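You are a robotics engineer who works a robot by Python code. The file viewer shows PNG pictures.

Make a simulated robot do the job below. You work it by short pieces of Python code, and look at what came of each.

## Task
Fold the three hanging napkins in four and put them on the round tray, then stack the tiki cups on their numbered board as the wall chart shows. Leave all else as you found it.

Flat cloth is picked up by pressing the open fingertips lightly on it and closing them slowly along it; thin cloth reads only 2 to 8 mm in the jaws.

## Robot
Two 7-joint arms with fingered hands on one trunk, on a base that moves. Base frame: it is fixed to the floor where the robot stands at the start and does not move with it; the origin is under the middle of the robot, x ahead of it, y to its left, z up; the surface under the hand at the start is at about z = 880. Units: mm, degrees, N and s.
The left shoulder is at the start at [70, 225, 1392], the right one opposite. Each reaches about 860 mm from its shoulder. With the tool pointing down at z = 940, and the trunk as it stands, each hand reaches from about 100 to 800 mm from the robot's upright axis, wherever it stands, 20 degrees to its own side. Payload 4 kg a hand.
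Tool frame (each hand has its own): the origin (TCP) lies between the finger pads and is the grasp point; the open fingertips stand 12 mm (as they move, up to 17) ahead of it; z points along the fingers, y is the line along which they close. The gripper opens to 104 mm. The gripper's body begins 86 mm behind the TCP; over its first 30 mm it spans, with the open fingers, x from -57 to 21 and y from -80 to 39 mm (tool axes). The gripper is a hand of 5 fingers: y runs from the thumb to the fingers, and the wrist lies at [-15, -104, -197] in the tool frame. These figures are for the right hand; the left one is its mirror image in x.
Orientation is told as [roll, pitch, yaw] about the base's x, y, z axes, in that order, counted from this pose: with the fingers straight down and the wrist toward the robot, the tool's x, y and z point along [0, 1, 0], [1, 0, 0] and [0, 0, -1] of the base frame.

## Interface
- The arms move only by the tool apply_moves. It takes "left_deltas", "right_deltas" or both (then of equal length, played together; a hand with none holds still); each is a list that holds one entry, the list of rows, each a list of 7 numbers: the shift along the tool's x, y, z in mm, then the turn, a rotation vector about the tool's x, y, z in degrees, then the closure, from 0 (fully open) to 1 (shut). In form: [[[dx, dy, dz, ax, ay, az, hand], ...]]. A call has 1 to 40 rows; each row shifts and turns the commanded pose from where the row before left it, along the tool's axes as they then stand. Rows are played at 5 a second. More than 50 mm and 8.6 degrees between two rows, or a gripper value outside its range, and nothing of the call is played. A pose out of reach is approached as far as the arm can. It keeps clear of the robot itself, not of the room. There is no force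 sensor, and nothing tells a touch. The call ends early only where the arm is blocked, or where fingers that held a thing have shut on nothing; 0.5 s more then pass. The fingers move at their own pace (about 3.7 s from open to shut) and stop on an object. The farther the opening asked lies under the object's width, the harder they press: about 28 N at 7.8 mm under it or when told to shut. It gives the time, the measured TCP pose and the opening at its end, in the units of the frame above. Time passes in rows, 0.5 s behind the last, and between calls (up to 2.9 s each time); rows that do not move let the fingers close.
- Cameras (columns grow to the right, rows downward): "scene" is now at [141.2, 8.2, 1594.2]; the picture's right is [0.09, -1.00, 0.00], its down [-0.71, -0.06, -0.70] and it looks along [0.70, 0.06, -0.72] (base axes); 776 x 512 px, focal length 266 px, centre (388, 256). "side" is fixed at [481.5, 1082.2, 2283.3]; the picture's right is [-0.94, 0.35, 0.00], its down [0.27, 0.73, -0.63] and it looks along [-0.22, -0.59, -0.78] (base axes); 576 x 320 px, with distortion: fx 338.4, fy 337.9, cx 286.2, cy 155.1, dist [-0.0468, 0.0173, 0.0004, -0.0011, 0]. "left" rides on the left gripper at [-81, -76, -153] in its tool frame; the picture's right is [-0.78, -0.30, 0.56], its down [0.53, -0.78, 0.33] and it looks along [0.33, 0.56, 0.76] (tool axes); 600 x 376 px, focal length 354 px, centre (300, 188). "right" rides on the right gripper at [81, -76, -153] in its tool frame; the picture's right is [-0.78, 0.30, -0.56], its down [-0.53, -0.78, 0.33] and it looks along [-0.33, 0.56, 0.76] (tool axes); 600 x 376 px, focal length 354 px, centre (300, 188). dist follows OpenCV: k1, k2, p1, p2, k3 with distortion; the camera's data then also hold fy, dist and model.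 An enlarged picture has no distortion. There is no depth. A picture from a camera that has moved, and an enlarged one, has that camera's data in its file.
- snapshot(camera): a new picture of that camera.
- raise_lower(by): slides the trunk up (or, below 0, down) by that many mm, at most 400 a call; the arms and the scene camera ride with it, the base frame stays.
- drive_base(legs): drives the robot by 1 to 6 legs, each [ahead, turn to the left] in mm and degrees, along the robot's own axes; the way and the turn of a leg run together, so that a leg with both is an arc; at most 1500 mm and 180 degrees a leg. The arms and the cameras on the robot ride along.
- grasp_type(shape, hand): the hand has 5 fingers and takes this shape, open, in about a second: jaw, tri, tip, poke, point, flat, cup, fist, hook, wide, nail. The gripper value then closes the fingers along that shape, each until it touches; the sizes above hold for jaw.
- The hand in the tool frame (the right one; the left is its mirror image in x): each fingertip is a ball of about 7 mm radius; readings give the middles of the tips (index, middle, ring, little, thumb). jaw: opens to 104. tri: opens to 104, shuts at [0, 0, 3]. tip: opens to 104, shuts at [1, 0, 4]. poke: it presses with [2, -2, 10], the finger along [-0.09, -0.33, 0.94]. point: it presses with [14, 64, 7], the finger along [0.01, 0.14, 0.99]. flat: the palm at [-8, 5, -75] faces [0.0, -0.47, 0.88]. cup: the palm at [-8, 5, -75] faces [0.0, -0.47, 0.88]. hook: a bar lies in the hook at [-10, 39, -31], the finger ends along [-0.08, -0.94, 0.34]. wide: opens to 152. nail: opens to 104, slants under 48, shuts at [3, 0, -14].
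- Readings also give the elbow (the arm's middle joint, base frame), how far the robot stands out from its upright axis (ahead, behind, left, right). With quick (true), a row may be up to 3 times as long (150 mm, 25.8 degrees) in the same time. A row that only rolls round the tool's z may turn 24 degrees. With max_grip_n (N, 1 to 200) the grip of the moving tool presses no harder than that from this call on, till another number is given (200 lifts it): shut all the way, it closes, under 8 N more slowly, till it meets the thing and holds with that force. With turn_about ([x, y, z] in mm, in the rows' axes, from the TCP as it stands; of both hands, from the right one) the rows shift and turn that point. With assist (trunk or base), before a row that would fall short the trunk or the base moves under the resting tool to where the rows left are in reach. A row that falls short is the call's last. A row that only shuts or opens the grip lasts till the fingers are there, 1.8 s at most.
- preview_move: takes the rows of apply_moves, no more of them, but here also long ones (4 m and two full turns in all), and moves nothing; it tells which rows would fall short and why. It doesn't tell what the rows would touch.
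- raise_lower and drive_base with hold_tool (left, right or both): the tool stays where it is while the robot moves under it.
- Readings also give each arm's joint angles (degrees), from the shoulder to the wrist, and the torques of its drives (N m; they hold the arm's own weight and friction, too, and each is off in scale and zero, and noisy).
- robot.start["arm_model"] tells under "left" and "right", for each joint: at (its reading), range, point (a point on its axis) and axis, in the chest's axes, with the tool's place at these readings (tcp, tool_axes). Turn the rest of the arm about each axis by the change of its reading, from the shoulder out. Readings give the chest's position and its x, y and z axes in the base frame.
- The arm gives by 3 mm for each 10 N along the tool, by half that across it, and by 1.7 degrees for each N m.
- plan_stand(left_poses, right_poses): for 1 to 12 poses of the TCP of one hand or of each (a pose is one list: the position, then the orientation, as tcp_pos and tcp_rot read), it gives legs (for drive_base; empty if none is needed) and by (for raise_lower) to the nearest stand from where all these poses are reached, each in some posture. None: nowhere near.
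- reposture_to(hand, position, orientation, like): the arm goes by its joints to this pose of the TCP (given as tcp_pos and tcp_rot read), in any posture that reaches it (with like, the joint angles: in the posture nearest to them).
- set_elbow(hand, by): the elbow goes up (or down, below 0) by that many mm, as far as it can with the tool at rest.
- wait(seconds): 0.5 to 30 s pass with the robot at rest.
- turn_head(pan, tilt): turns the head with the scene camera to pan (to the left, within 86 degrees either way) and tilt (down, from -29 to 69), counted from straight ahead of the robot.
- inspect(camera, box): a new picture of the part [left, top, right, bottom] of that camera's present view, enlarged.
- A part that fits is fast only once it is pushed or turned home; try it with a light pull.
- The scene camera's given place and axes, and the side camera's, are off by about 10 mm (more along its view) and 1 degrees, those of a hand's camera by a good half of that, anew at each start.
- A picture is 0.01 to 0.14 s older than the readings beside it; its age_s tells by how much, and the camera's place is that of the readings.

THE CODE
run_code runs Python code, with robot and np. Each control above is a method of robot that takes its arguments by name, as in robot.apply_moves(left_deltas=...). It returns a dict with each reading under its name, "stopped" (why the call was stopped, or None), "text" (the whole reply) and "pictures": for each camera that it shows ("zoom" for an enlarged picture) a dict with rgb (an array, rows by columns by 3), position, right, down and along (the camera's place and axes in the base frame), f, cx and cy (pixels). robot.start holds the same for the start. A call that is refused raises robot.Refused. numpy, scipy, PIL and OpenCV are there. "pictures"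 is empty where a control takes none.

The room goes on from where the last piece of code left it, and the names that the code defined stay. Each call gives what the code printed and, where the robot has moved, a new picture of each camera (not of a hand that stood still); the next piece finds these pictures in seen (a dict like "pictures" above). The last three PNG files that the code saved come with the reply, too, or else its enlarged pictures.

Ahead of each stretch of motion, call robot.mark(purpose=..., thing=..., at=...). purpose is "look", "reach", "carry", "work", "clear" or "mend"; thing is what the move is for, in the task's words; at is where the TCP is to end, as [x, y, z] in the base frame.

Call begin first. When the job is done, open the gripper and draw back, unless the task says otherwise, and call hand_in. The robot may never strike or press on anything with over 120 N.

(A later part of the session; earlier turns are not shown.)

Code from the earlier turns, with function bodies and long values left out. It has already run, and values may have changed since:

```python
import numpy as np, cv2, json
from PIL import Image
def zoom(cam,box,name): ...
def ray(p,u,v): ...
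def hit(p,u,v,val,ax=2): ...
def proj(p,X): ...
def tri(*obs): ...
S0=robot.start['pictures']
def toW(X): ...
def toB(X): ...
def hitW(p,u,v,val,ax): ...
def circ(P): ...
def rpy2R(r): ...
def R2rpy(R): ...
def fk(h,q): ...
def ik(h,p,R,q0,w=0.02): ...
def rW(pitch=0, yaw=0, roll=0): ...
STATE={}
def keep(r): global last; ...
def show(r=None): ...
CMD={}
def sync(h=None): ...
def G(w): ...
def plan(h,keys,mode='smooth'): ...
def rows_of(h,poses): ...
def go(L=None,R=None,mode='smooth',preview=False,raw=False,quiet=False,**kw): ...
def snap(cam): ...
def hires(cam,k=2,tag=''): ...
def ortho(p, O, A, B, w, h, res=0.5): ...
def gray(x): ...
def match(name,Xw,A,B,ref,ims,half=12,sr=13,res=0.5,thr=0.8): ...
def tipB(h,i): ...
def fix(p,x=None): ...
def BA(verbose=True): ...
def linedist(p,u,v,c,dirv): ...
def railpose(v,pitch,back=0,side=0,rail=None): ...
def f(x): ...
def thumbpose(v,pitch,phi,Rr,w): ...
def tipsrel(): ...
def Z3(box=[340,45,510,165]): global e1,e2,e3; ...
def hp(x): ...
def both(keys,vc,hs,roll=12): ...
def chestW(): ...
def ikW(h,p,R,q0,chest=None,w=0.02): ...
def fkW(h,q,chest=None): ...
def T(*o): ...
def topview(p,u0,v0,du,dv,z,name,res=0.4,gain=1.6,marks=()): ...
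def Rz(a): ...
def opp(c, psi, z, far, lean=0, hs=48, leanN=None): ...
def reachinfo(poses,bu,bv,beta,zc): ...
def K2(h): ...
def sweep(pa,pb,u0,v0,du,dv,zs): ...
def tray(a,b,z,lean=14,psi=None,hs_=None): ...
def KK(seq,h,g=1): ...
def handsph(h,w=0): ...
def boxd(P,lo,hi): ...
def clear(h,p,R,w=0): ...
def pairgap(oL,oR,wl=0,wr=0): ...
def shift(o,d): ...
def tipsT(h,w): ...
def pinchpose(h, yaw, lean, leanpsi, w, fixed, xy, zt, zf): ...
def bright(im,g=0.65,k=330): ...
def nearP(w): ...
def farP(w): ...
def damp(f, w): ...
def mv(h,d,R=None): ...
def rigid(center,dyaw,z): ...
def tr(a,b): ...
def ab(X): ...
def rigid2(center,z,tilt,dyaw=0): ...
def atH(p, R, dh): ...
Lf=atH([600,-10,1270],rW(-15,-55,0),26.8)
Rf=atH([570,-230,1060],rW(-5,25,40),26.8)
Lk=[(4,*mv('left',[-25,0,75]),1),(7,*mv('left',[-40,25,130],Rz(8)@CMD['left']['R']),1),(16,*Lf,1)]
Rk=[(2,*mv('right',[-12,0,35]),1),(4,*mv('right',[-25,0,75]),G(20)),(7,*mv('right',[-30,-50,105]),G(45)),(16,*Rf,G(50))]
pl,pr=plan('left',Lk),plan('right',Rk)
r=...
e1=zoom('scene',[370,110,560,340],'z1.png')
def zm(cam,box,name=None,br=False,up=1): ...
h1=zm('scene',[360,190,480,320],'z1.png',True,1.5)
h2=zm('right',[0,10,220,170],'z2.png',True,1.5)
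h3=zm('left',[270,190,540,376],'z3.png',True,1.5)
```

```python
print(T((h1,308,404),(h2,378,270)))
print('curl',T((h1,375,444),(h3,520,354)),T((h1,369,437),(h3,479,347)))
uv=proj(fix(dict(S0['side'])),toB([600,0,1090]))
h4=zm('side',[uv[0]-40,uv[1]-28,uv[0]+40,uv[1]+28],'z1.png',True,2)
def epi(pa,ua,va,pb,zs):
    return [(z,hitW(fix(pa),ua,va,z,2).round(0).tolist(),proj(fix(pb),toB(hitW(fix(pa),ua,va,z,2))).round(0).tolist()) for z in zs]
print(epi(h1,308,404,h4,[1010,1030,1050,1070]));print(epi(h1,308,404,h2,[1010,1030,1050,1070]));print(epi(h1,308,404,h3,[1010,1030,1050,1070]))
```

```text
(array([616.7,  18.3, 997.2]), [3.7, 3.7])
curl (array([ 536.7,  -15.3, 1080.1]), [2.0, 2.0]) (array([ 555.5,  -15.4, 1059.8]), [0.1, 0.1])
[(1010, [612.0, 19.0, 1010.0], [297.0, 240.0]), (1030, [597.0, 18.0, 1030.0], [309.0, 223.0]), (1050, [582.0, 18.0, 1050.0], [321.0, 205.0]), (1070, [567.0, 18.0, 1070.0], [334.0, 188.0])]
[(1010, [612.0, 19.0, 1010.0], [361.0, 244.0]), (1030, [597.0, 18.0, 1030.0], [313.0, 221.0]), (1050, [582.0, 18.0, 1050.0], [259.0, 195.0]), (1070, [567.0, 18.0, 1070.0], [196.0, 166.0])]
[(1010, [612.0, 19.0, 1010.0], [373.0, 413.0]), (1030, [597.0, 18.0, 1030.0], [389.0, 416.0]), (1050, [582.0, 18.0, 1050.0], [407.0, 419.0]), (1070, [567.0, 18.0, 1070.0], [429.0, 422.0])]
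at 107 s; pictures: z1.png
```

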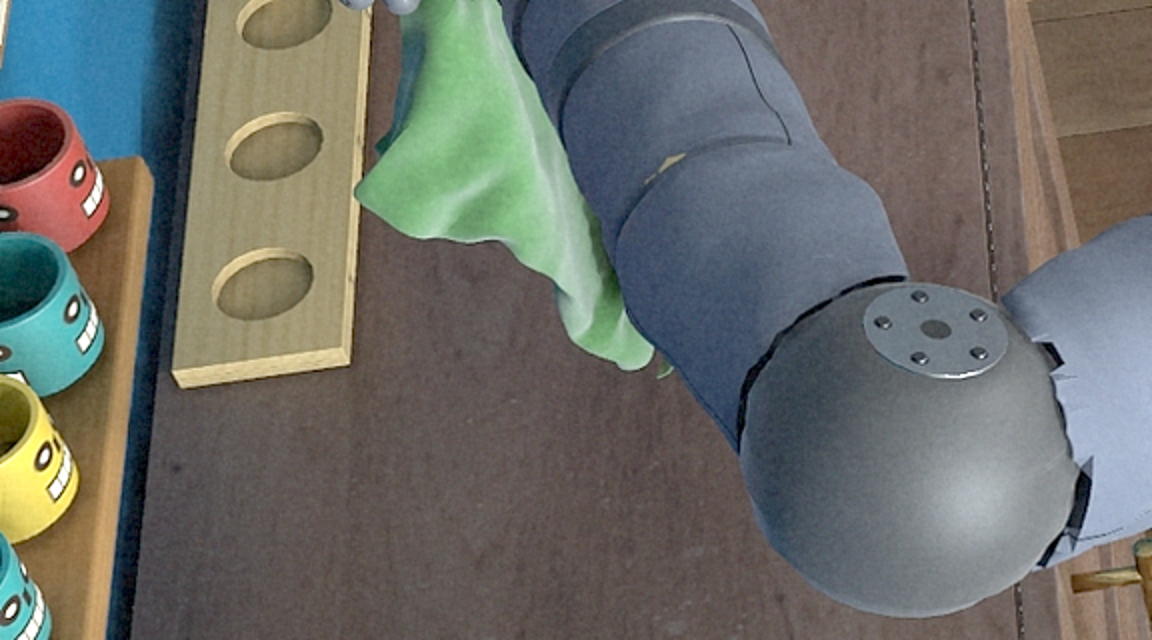

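```python
sync()
Lk=[(19,[650,45,1300],rW(-12,45,0),1)]
Rk=[(19,[520,-110,1110],rW(0,-55,72),G(50))]
pl,pr=plan('left',Lk),plan('right',Rk)
print([pairgap(x,y,0,50) for x,y in zip(pl,pr)])
pv=go(L=Lk,R=Rk,preview=True)
q=STATE['right']['q']
print(ikW('right',[600,20,1110],rW(0,-75,75),q),ikW('right',[520,-110,1110],rW(0,-55,72),q))
```

```text
[251, 251, 252, 251, 251, 240, 224, 209, 199, 192, 191, 194, 202, 208, 204, 203, 203, 205, 206]
rows 19 {'left': (np.float64(5.7), np.float64(6.9)), 'right': (np.float64(9.7), np.float64(5.7))}
right hand would fall short: row 16 (row 16: joint 4 at its end (1 is at the shoulder); short by 8.0 mm and 4.0 degrees; another posture of the arm reaches the last pose; with assist the robot looks for a place from which the rows are in reach)
left fingertips at the last pose, as now bent (base frame): [[659.0, -64.0, 1298.0], [649.0, -51.0, 1299.0], [634.0, -40.0, 1301.0], [625.0, -28.0, 1313.0], [644.0, -67.0, 1298.0]]
right fingertips at the last pose, as now bent (base frame): [[513.0, -222.0, 1114.0], [508.0, -224.0, 1098.0], [500.0, -228.0, 1083.0], [487.0, -238.0, 1073.0], [482.0, -165.0, 1109.0]]
(array([ -4.2, -20. , -42.6, 108.2,  98.2,  67.4, -45.9]), np.float64(0.024517984659176068)) (array([ -9.8,  25.5, -40.2, 141. , 132.6,  65.8, -47.1]), np.float64(11.837305189023997))
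at 107 s; pictures: scene, side
```

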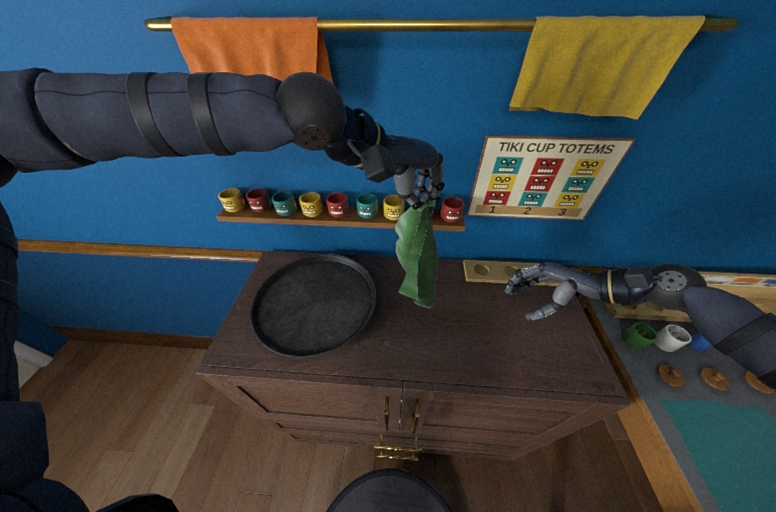

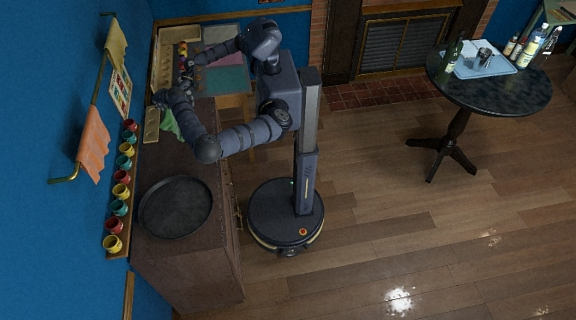

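```python
Lk=[(19,[665,-25,1300],rW(-15,45,0),1)]
Rk=[(19,[560,-160,1110],rW(0,-30,62),G(50))]
pl,pr=plan('left',Lk),plan('right',Rk)
print(min([pairgap(x,y,0,50) for x,y in zip(pl,pr)]))
pv=go(L=Lk,R=Rk,preview=True)
if 'every row is in reach' in pv['text']:
    robot.mark(purpose='mend',thing='green napkin',at=toB(Lk[0][1]).tolist())
    r=go(L=Lk,R=Rk)
    h1=zm('scene',[370,160,500,300],'z1.png',True,1.5)
```

```text
154
rows 19 {'left': (np.float64(5.0), np.float64(6.9)), 'right': (np.float64(6.2), np.float64(3.9))}
every row is in reach
left fingertips at the last pose, as now bent (base frame): [[663.0, -135.0, 1298.0], [652.0, -122.0, 1299.0], [637.0, -112.0, 1301.0], [628.0, -100.0, 1313.0], [648.0, -139.0, 1298.0]]
right fingertips at the last pose, as now bent (base frame): [[554.0, -267.0, 1114.0], [549.0, -273.0, 1099.0], [541.0, -282.0, 1085.0], [532.0, -298.0, 1078.0], [501.0, -229.0, 1109.0]]
left err [ 0.1 -0.8 -0.4] [ 0.1 -0.3  0.1]
right err [ 0.4 -1.3  0.3] [ 0.  -0.   0.2]
t 111.1 stopped None
left W [ 665.1  -25.8 1299.6] rpyW [ -0.2 -15.3  45.2] w 3.4 q [ 118.   -6. -102.   72.   74. -110.  113.] tips [[-6.2, 8.5, 4.8], [11.0, 7.9, 3.0], [0.1, -4.7, 1.0]]
right W [ 560.4 -161.3 1110.3] rpyW [ 62.    0.  -29.8] w 48.9 q [ -3.  54. -18. 139.  13. -46. 113.] tips [[6.2, 32.2, 5.0], [-11.3, 31.6, 4.1], [0.3, -32.9, 3.2]]
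chest W [  90.8    7.4 1325.3] hdg -0.5500000000000007
at 111 s; pictures: scene, right, left, side, z1.png
```

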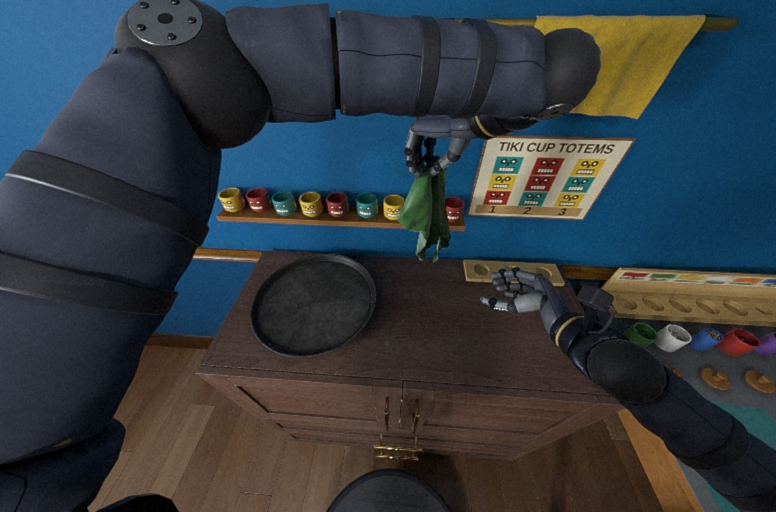

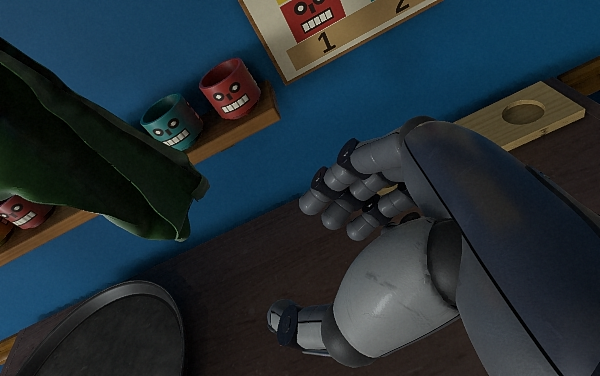

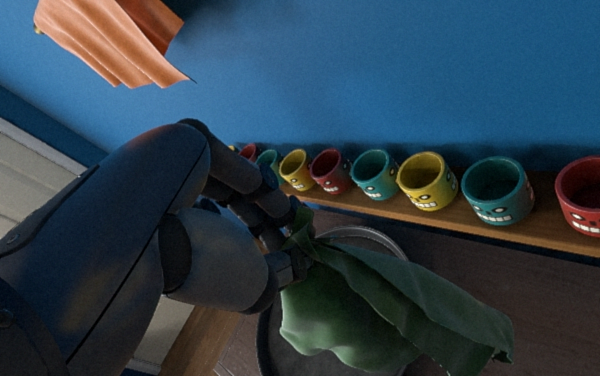

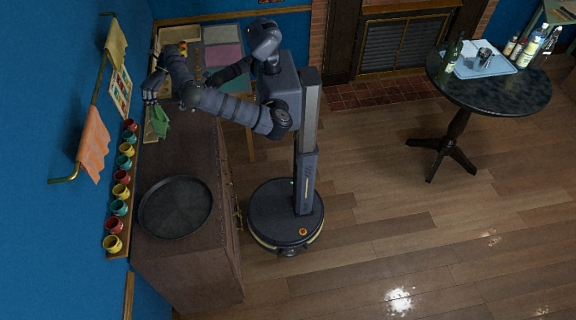

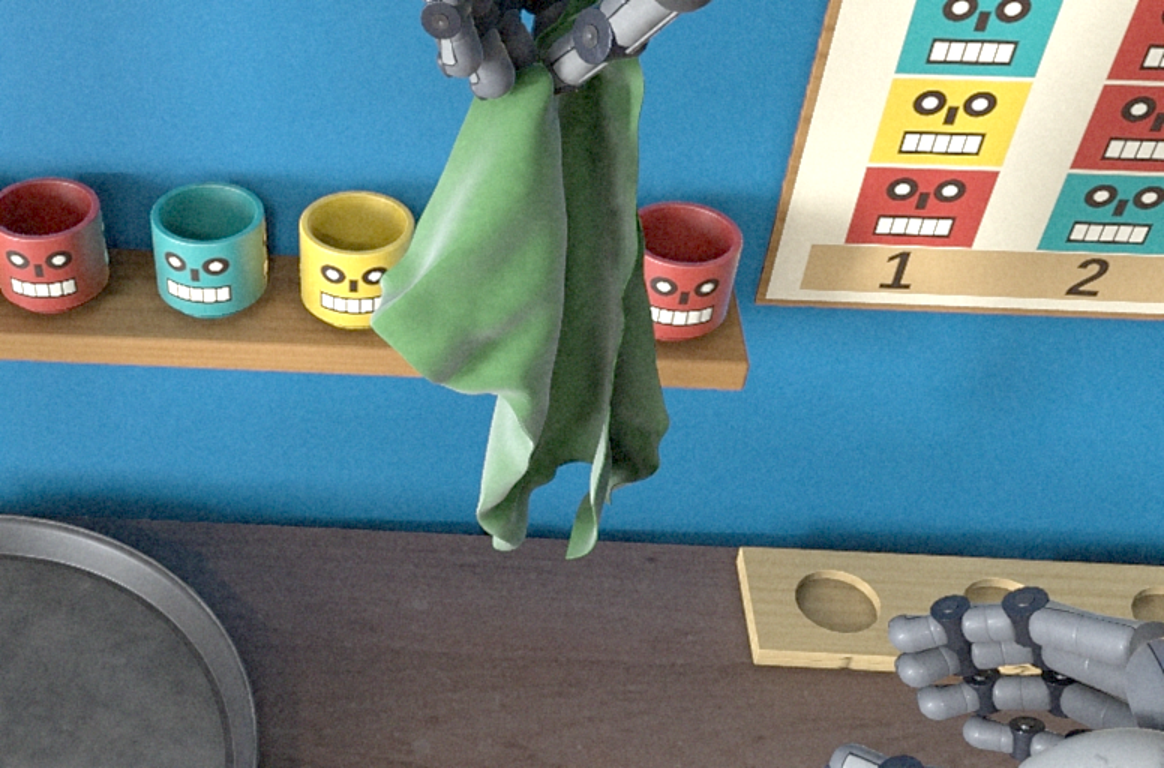

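```python
h1=zm('scene',[395,215,470,275],'z1.png',True,1.3)
h2=zm('right',[90,140,250,260],'z2.png',True,1.6)
uv=proj(fix(dict(S0['side'])),toB([640,-30,1130]))
h4=zm('side',[uv[0]-40,uv[1]-28,uv[0]+40,uv[1]+28],'z3.png',True,1.6)
```

```text
at 112 s; pictures: z1.png, z2.png, z3.png
```

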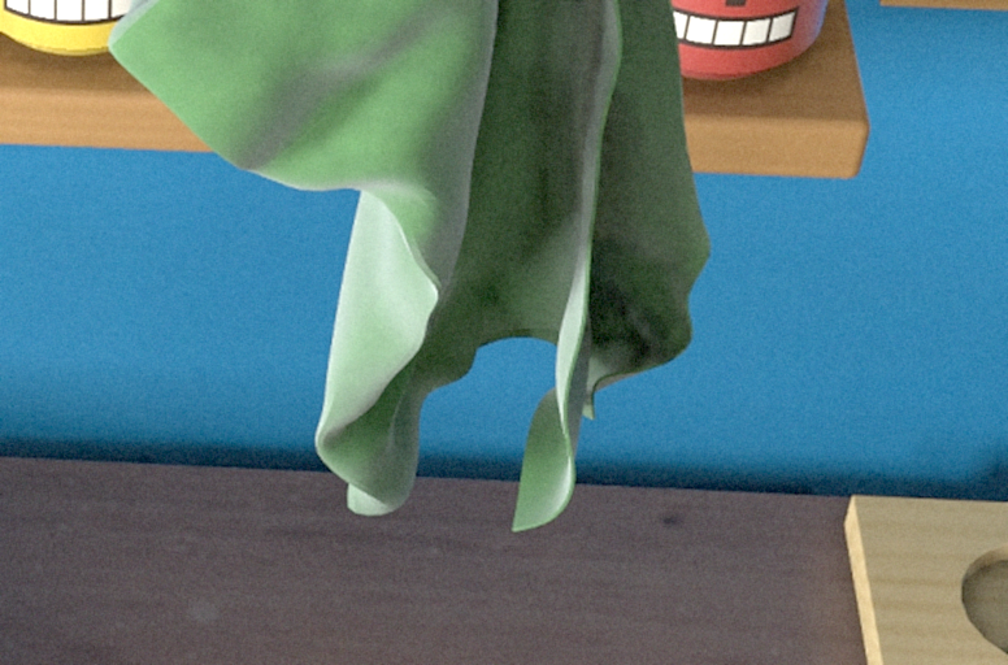

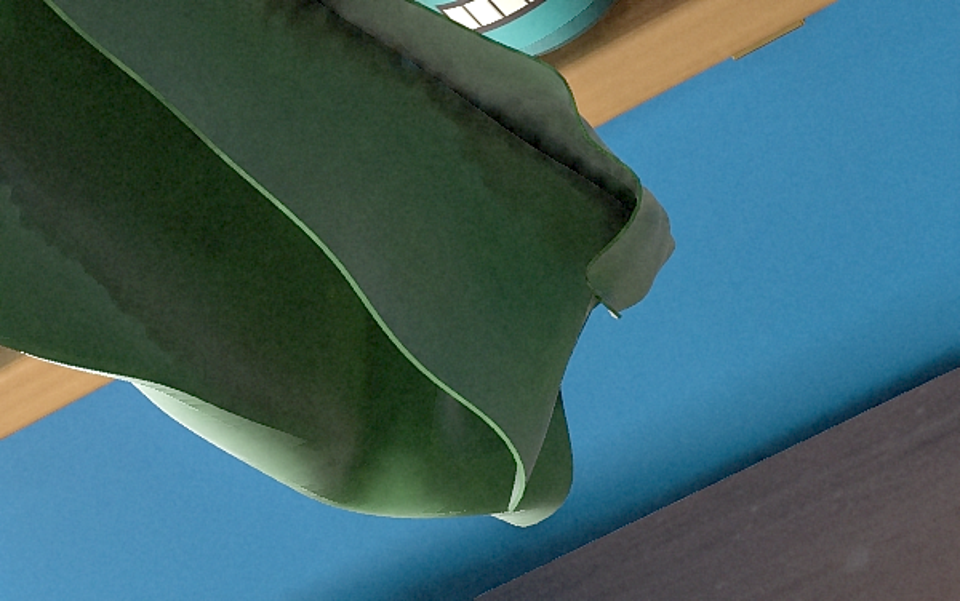

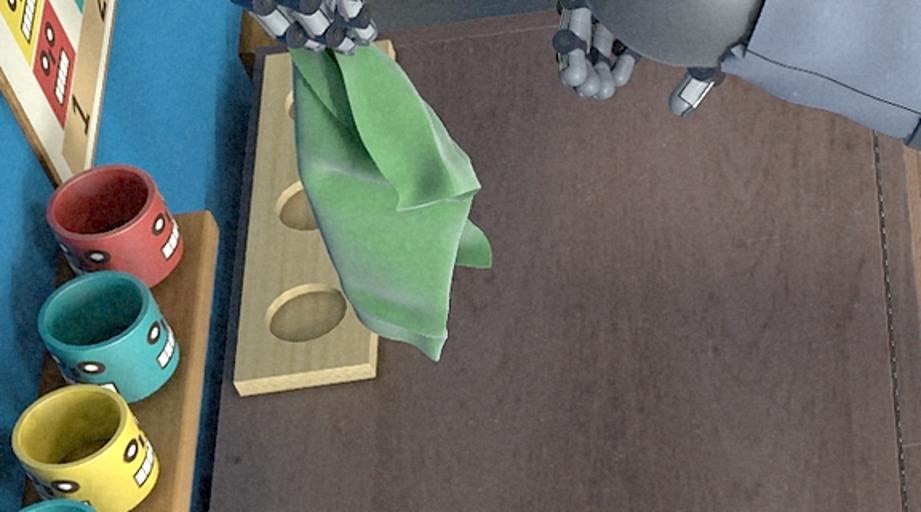

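```python
print('tip',T((h1,513/1.3,531/1.3),(h2,511/1.6,511/1.6),(h4,491/1.6,267/1.6)))
print('curl',T((h1,592/1.3,418/1.3),(h2,620/1.6,317/1.6)))
print('lobe',T((h1,368/1.3,515/1.3),(h2,527/1.6,526/1.6),(h4,437/1.6,360/1.6)))
# hem points: match along the edges by epipolar search
hem1=[(513,531),(548,518),(570,492),(573,455),(563,410),(557,360),(570,300),(585,240)]
hem2=np.array([(511,511),(521,480),(512,445),(485,415),(440,385),(395,340),(350,280),(300,225),(230,160),(130,70)])/1.6
dense=np.concatenate([np.linspace(a,b,20) for a,b in zip(hem2[:-1],hem2[1:])])
for q in hem1:
    best=min((T((h1,q[0]/1.3,q[1]/1.3),(h2,*d)) for d in dense),key=lambda x:x[1][0]);print(q,best)
```

```text
tip (array([ 635.2,  -54.1, 1094.6]), [1.5, 1.0, 1.3])
curl (array([ 670.9,  -70.8, 1091.9]), [0.2, 0.2])
lobe (array([ 671. ,  -26.6, 1059.1]), [0.4, 0.5, 0.4])
(513, 531) (array([ 637.5,  -53. , 1092. ]), [0.0, 0.0])
(548, 518) (array([ 636.4,  -59.3, 1097.5]), [0.1, 0.1])
(570, 492) (array([ 636.9,  -62.8, 1104.7]), [0.1, 0.1])
(573, 455) (array([ 638. ,  -62.2, 1114.2]), [0.0, 0.0])
(563, 410) (array([ 641.7,  -59.4, 1122.7]), [0.0, 0.0])
(557, 360) (array([ 647.1,  -57.5, 1130.9]), [0.1, 0.1])
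(570, 300) (array([ 649.3,  -58.3, 1144.5]), [0.1, 0.1])
(585, 240) (array([ 649.1,  -59.1, 1160.1]), [0.0, 0.0])
at 112 s; pictures: none, as the robot has not moved
```

```python
sync()
Rg=rW(0,-68,52);Pg=np.array([650,-62,1107.])
Rk=[(7,Pg-55*Rg[:,2],Rg,G(30)),(12,Pg,Rg,G(30))]
pr=plan('right',Rk);print([pairgap((CMD['left']['p'],CMD['left']['R']),y,0,30) for y in pr])
pv=go(R=Rk,preview=True)
if 'every row is in reach' in pv['text']:
    robot.mark(purpose='mend',thing='green napkin',at=toB(Pg).tolist())
    r=go(R=Rk)
    h1=zm('scene',[395,215,500,290],'z1.png',True,1.3)
    h2=zm('right',[210,160,390,320],'z2.png',True,1.5)
```

```text
[142, 125, 109, 93, 81, 70, 65, 64, 63, 59, 58, 55]
rows 12 {'right': (np.float64(17.9), np.float64(7.7))}
every row is in reach
right fingertips at the last pose, as now bent (base frame): [[644.0, -199.0, 1109.0], [634.0, -201.0, 1096.0], [620.0, -204.0, 1085.0], [603.0, -211.0, 1080.0], [626.0, -137.0, 1105.0]]
right err [0.4 0.5 0. ] [ 0.1 -0.2 -0.1]
t 114.4 stopped None
left W [ 664.8  -25.5 1299.8] rpyW [  0.1 -14.9  45. ] w 3.4 q [ 118.   -6. -102.   72.   75. -110.  113.] tips [[-6.2, 8.5, 4.8], [11.0, 7.9, 3.0], [0.1, -4.7, 1.0]]
right W [ 650.4  -61.5 1107. ] rpyW [ 52.2   0.  -68.1] w 29.9 q [  27.    6.  -46.  116.  -32. -102.  118.] tips [[5.6, 22.7, 3.8], [-10.7, 22.8, 3.8], [0.2, -23.4, 2.8]]
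chest W [  90.9    7.9 1325.5] hdg -0.5500000000000007
at 114 s; pictures: scene, right, side, z1.png, z2.png
```

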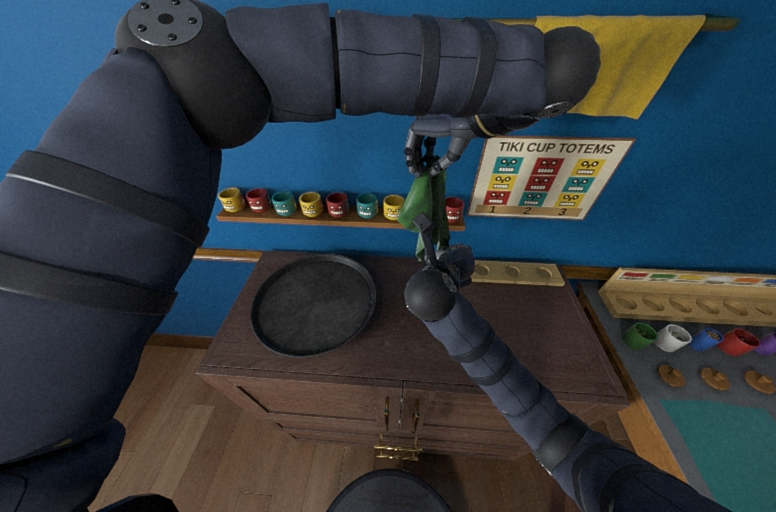

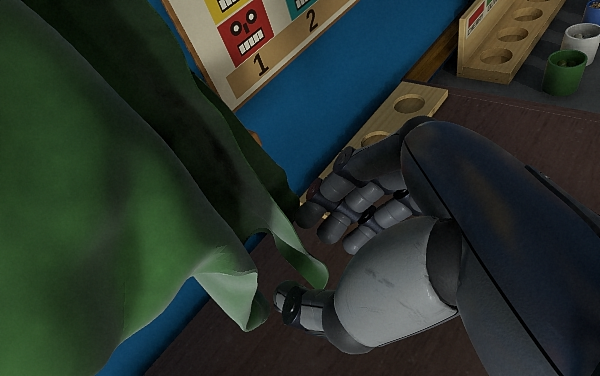

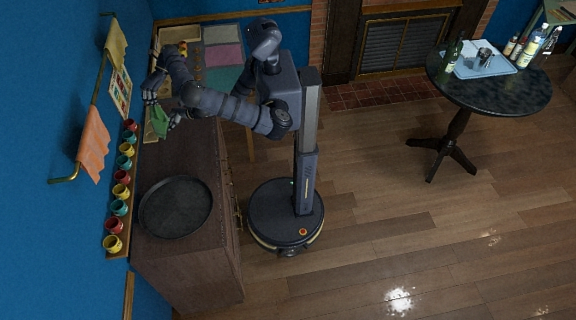

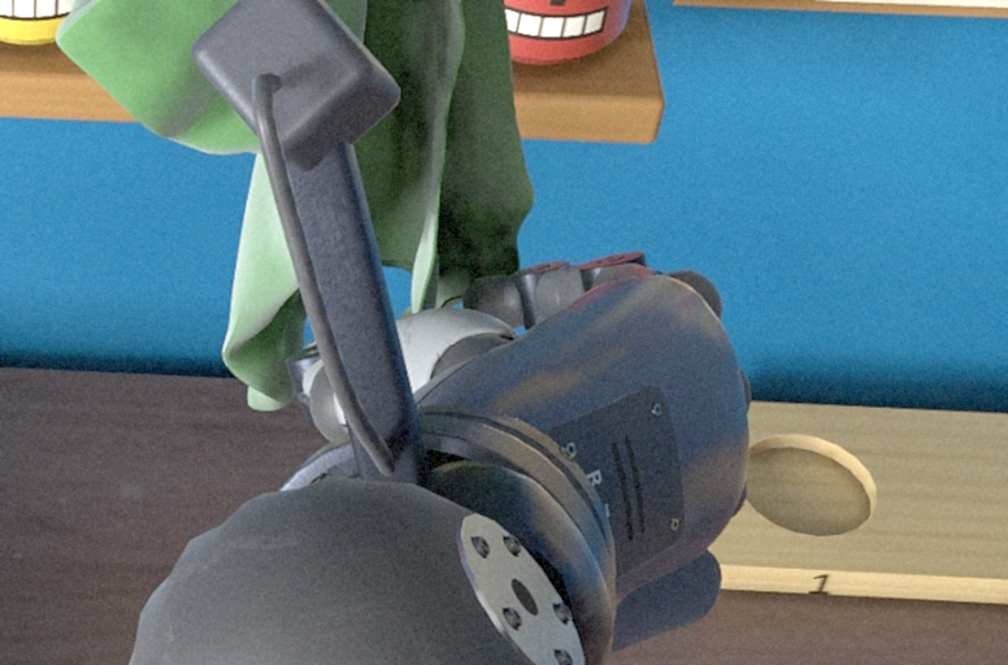

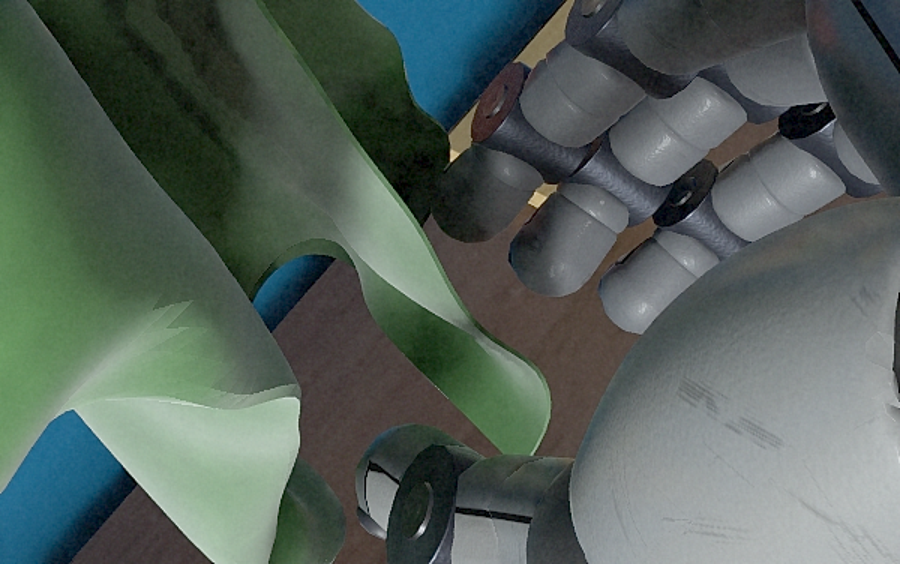

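```python
robot.mark(purpose='mend',thing='green napkin',at=toB(Pg).tolist())
r=go(R=[(6,Pg-2*Rg[:,2],None,1),(8,None,None,1)],mode='lin',max_grip_n=20)
h2=zm('right',[210,160,390,320],'z2.png',True,1.5)
```

```text
right err [ 0.   0.5 -0.7] [ 0.1 -0.2 -0.1]
t 117.6 stopped None
left W [ 664.7  -25.6 1299.8] rpyW [  0.2 -14.9  45. ] w 3.4 q [ 118.   -6. -102.   72.   75. -110.  113.] tips [[-6.2, 8.5, 4.8], [11.0, 7.9, 3.0], [0.1, -4.7, 1.0]]
right W [ 648.5  -62.1 1107.5] rpyW [ 52.2   0.  -68.1] w 1.6 q [  27.    6.  -46.  117.  -32. -102.  118.] tips [[6.6, 8.6, 2.6], [-10.3, 2.3, 3.7], [1.3, -5.9, 2.1]]
chest W [  90.8    7.7 1325.5] hdg -0.5500000000000007
at 118 s; pictures: scene, right, side, z2.png
```

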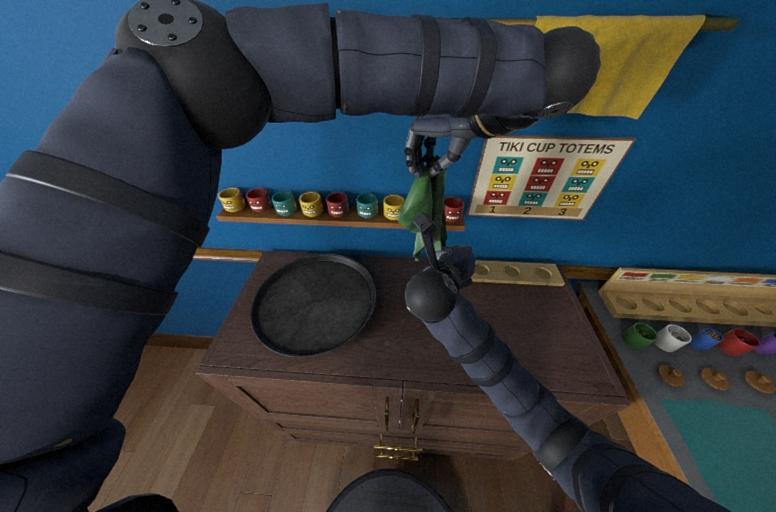

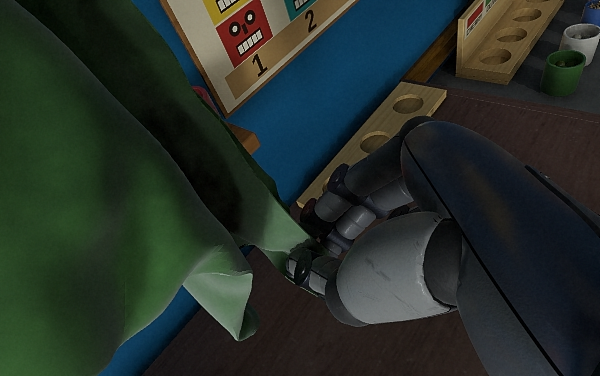

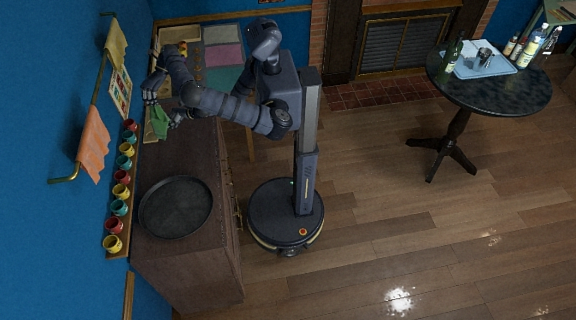

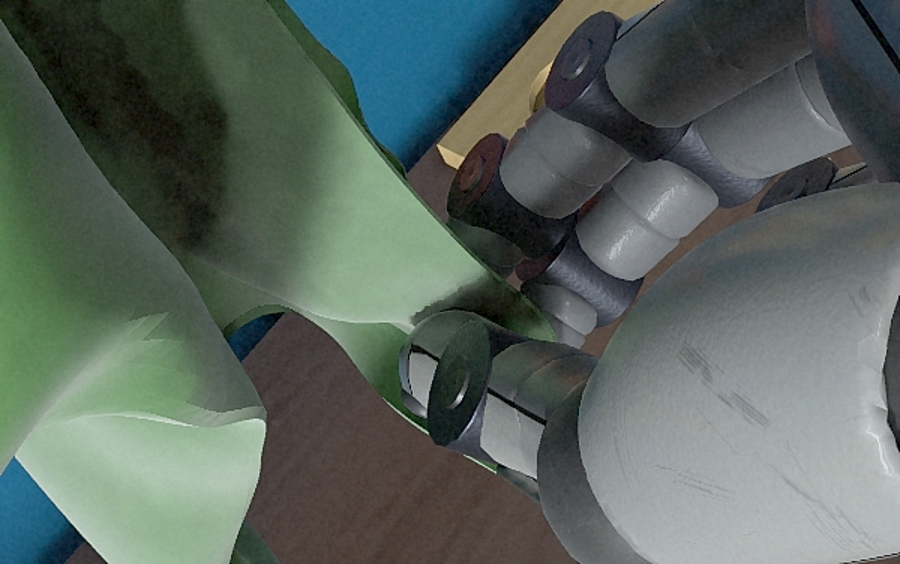

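```python
Lk=[(7,[650,45,1275],rW(-15,15,-8),1),(14,[625,75,1215],rW(-12,-5,-22),1),(18,[620,85,1195],rW(-10,-5,-28),G(40)),(25,[570,170,1130],rW(-5,10,-50),G(45))]
Rk=[(7,[635,-100,1175],rW(-5,-40,40),1),(14,[628,-105,1260],rW(-14,-12,28),1),(18,[628,-95,1285],rW(-16,-3,22),1),(25,[640,-60,1320],rW(-18,0,15),1)]
pl,pr=plan('left',Lk),plan('right',Rk)
print([pairgap(x,y,20,0) for x,y in zip(pl,pr)]);print([round(np.linalg.norm(x[0]-y[0])) for x,y in zip(pl,pr)])
pv=go(L=Lk,R=Rk,preview=True)
```

```text
[43, 28, 17, 15, 24, 16, 3, -3, -2, 9, 26, 46, 64, 79, 89, 96, 102, 109, 120, 136, 157, 179, 199, 216, 226]
[190, 185, 181, 179, 178, 178, 177, 173, 170, 168, 169, 173, 179, 186, 191, 194, 197, 201, 211, 226, 244, 264, 283, 298, 306]
rows 25 {'left': (np.float64(22.2), np.float64(5.5)), 'right': (np.float64(13.6), np.float64(5.1))}
every row is in reach
left fingertips at the last pose, as now bent (base frame): [[599.0, 66.0, 1133.0], [599.0, 78.0, 1121.0], [595.0, 91.0, 1110.0], [597.0, 110.0, 1106.0], [585.0, 73.0, 1129.0]]
right fingertips at the last pose, as now bent (base frame): [[630.0, -162.0, 1321.0], [623.0, -176.0, 1314.0], [619.0, -193.0, 1313.0], [615.0, -210.0, 1321.0], [617.0, -163.0, 1317.0]]
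at 119 s; pictures: scene, side
```

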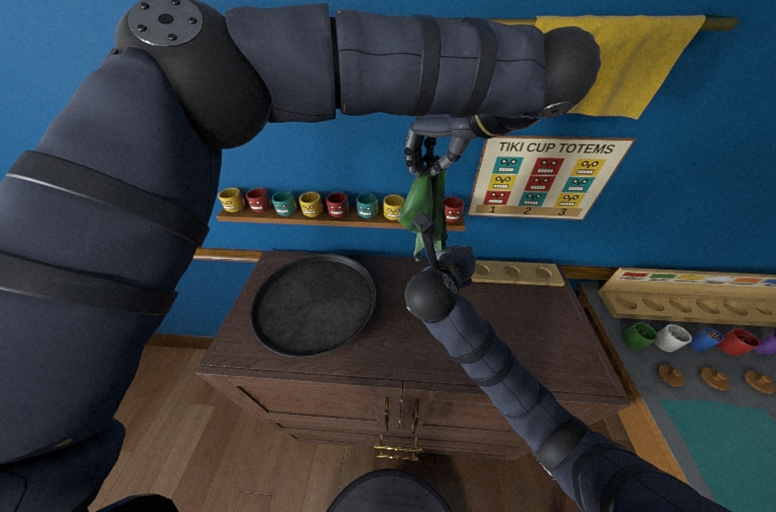

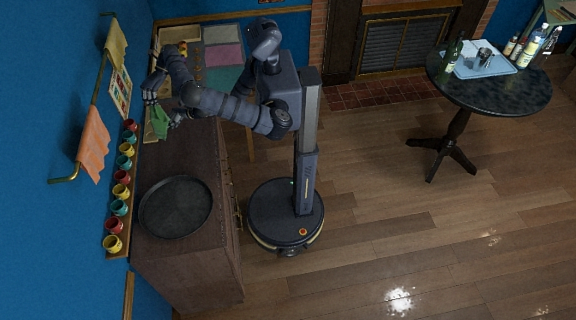

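```python
Lk=[(8,[655,62,1262],rW(-15,2,-18),1),(14,[628,80,1210],rW(-12,-8,-26),1),(18,[620,85,1195],rW(-10,-5,-30),G(40)),(25,[570,170,1130],rW(-5,10,-50),G(45))]
Rk=[(8,[640,-98,1150],rW(-3,-36,48),1),(14,[630,-105,1240],rW(-12,-10,34),1),(18,[628,-95,1280],rW(-16,-3,24),1),(25,[640,-60,1320],rW(-18,0,15),1)]
pl,pr=plan('left',Lk),plan('right',Rk)
gaps=[pairgap(x,y,20,0) for x,y in zip(pl,pr)];print(gaps);print([round(np.linalg.norm(x[0]-y[0])) for x,y in zip(pl,pr)])
pv=go(L=Lk,R=Rk,preview=True)
if min(gaps)>15 and 'every row is in reach' in pv['text']:
    robot.mark(purpose='mend',thing='green napkin',at=toB(Rk[-1][1]).tolist())
    r=go(L=Lk,R=Rk)
    h1=zm('scene',[370,140,540,330],'z1.png',True,1.5)
```

```text
[44, 31, 27, 37, 59, 60, 70, 82, 90, 96, 104, 112, 119, 124, 125, 123, 120, 119, 125, 138, 157, 178, 199, 216, 226]
[192, 190, 189, 190, 192, 195, 197, 196, 191, 186, 181, 181, 183, 187, 191, 193, 196, 199, 208, 222, 241, 262, 282, 297, 306]
rows 25 {'left': (np.float64(22.5), np.float64(7.8)), 'right': (np.float64(17.7), np.float64(5.6))}
every row is in reach
left fingertips at the last pose, as now bent (base frame): [[599.0, 66.0, 1133.0], [599.0, 78.0, 1121.0], [594.0, 91.0, 1110.0], [597.0, 110.0, 1106.0], [585.0, 73.0, 1129.0]]
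right fingertips at the last pose, as now bent (base frame): [[630.0, -161.0, 1321.0], [623.0, -176.0, 1314.0], [618.0, -192.0, 1313.0], [615.0, -210.0, 1321.0], [617.0, -163.0, 1316.0]]
left err [-0.8  0.7  0.6] [-0.   0.2 -0.4]
right err [ 0.   0.9 -0.5] [ 0.2 -0.  -0.2]
t 124.4 stopped None
left W [ 569.2  170.7 1130.6] rpyW [-50.   -4.8   9.6] w 43.9 q [ 78.  79. -97. 133.  24. -26. 118.] tips [[-6.4, 30.3, 3.8], [10.9, 30.0, 4.0], [0.1, -29.2, 2.5]]
right W [ 640.   -59.1 1319.5] rpyW [ 15.2 -18.   -0.3] w 0.0 q [  72.   24.  -40.  118.   39. -103.   61.] tips [[7.4, 7.8, 2.8], [-10.8, 2.2, 4.3], [2.4, -3.0, 2.0]]
chest W [  91.     7.9 1326.3] hdg -0.5500000000000007
at 125 s; pictures: scene, right, left, side, z1.png
```

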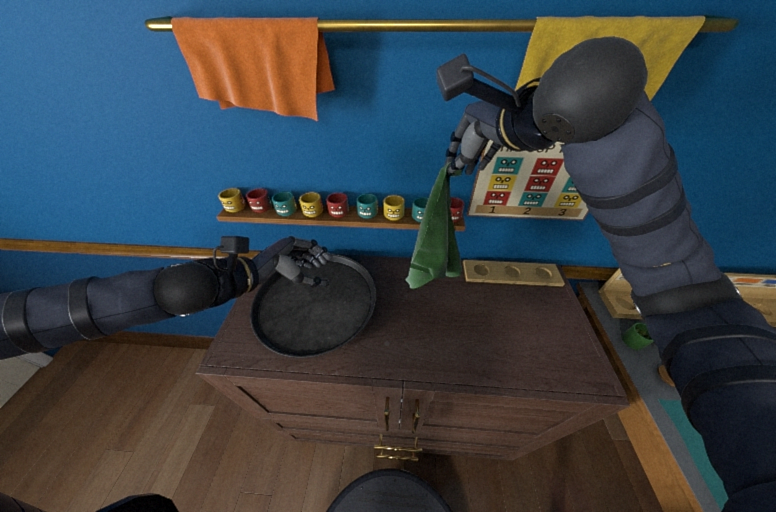

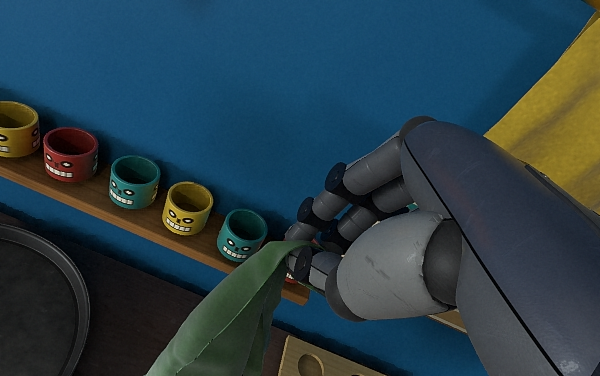

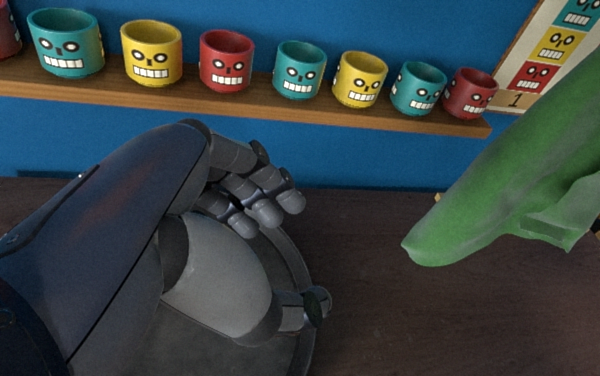

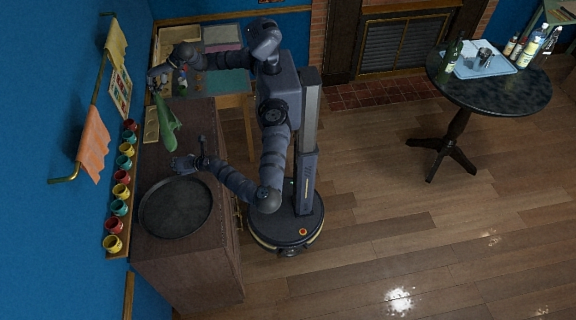

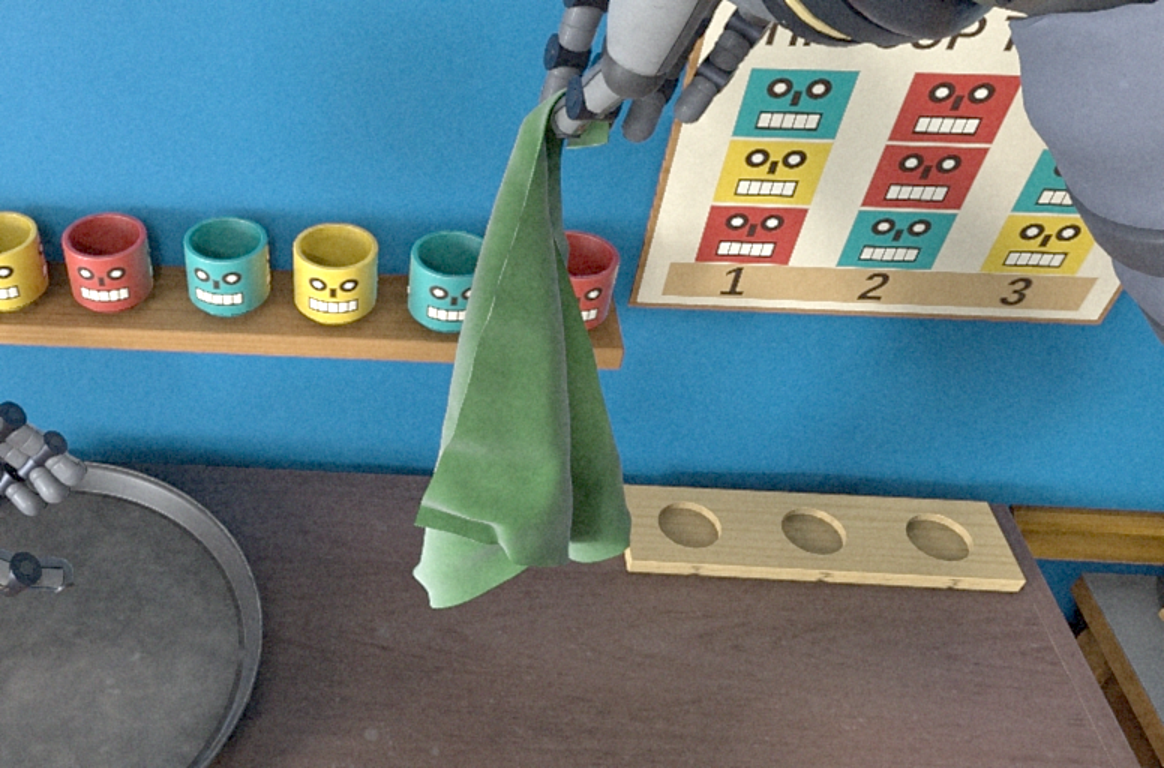

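```python
h1=zm('scene',[395,225,475,300],'z1.png',True,1.3)
h2=zm('left',[390,130,600,290],'z2.png',True,1.6)
uv=proj(fix(dict(S0['side'])),toB([620,-20,1100]))
h4=zm('side',[uv[0]-40,uv[1]-28,uv[0]+40,uv[1]+28],'z3.png',True,1.6)
```

```text
at 129 s; pictures: z1.png, z2.png, z3.png
```

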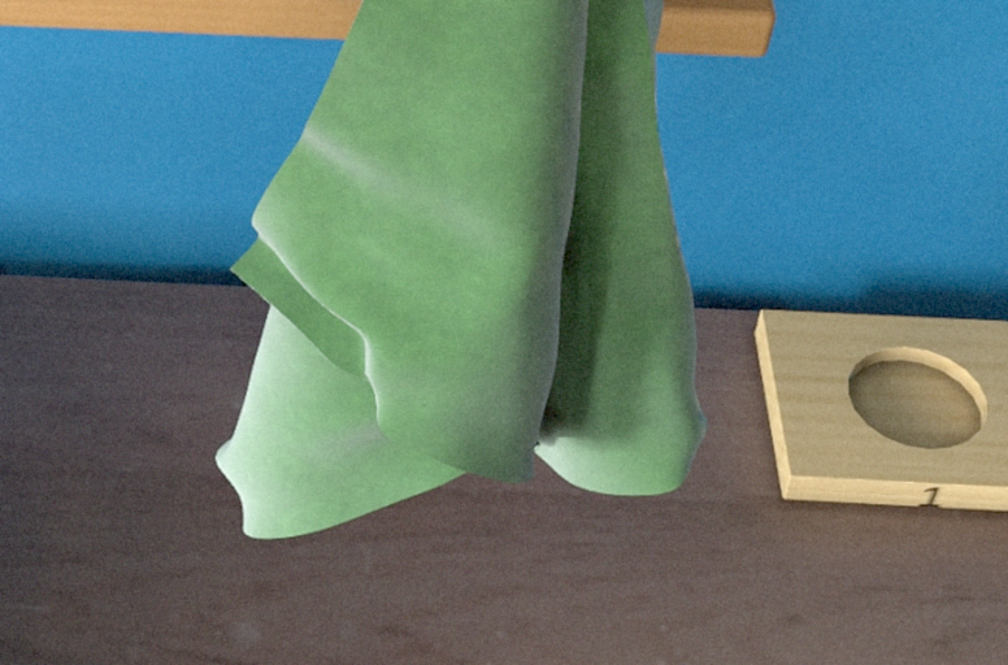

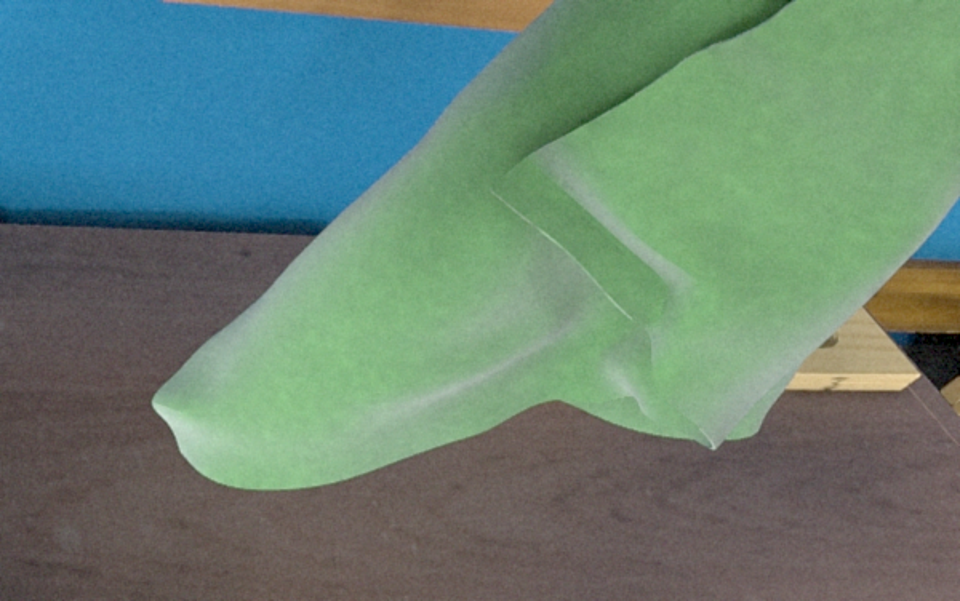

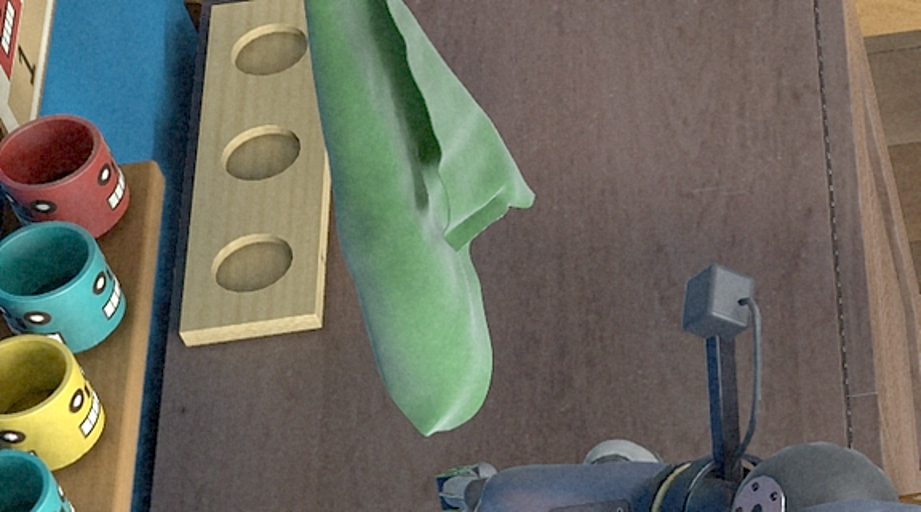

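```python
print('tip',T((h1,231/1.3,269/1.3),(h2,492/1.6,191/1.6),(h4,455/1.6,250/1.6)))
print('kink',T((h1,253/1.3,222/1.3),(h2,540/1.6,150/1.6)))
print('edge up',T((h1,303/1.3,137/1.3),(h2,690/1.6,55/1.6)))
print('hem pt',T((h1,362/1.3,374/1.3),(h2,634/1.6,320/1.6)))
print('front fold',T((h1,530/1.3,480/1.3),(h2,714/1.6,448/1.6),(h4,532/1.6,205/1.6)))
print('low tip',T((h1,216/1.3,458/1.3),(h2,152/1.6,404/1.6),(h4,427/1.6,436/1.6)))
```

```text
tip (array([ 619.1,   15.5, 1135.6]), [4.2, 10.4, 7.4])
kink (array([ 633.1,    8.4, 1137.8]), [3.3, 3.3])
edge up (array([ 628.9,   -1.5, 1168.8]), [2.7, 2.7])
hem pt (array([ 609.4,  -19.6, 1112.2]), [3.3, 3.3])
front fold (array([ 593.4,  -59.7, 1088.3]), [2.1, 6.7, 6.6])
low tip (array([ 666.7,   18.6, 1001.8]), [4.8, 8.4, 6.1])
at 129 s; pictures: none, as the robot has not moved
```

```python
h1=zm('scene',[395,225,475,300],'z1.png',True,1.3)
h2=zm('left',[390,130,600,290],'z2.png',True,1.6)
h4=zm('side',[uv[0]-40,uv[1]-28,uv[0]+40,uv[1]+28],'z3.png',True,1.6)
```

```text
at 133 s; pictures: z1.png, z2.png, z3.png
```

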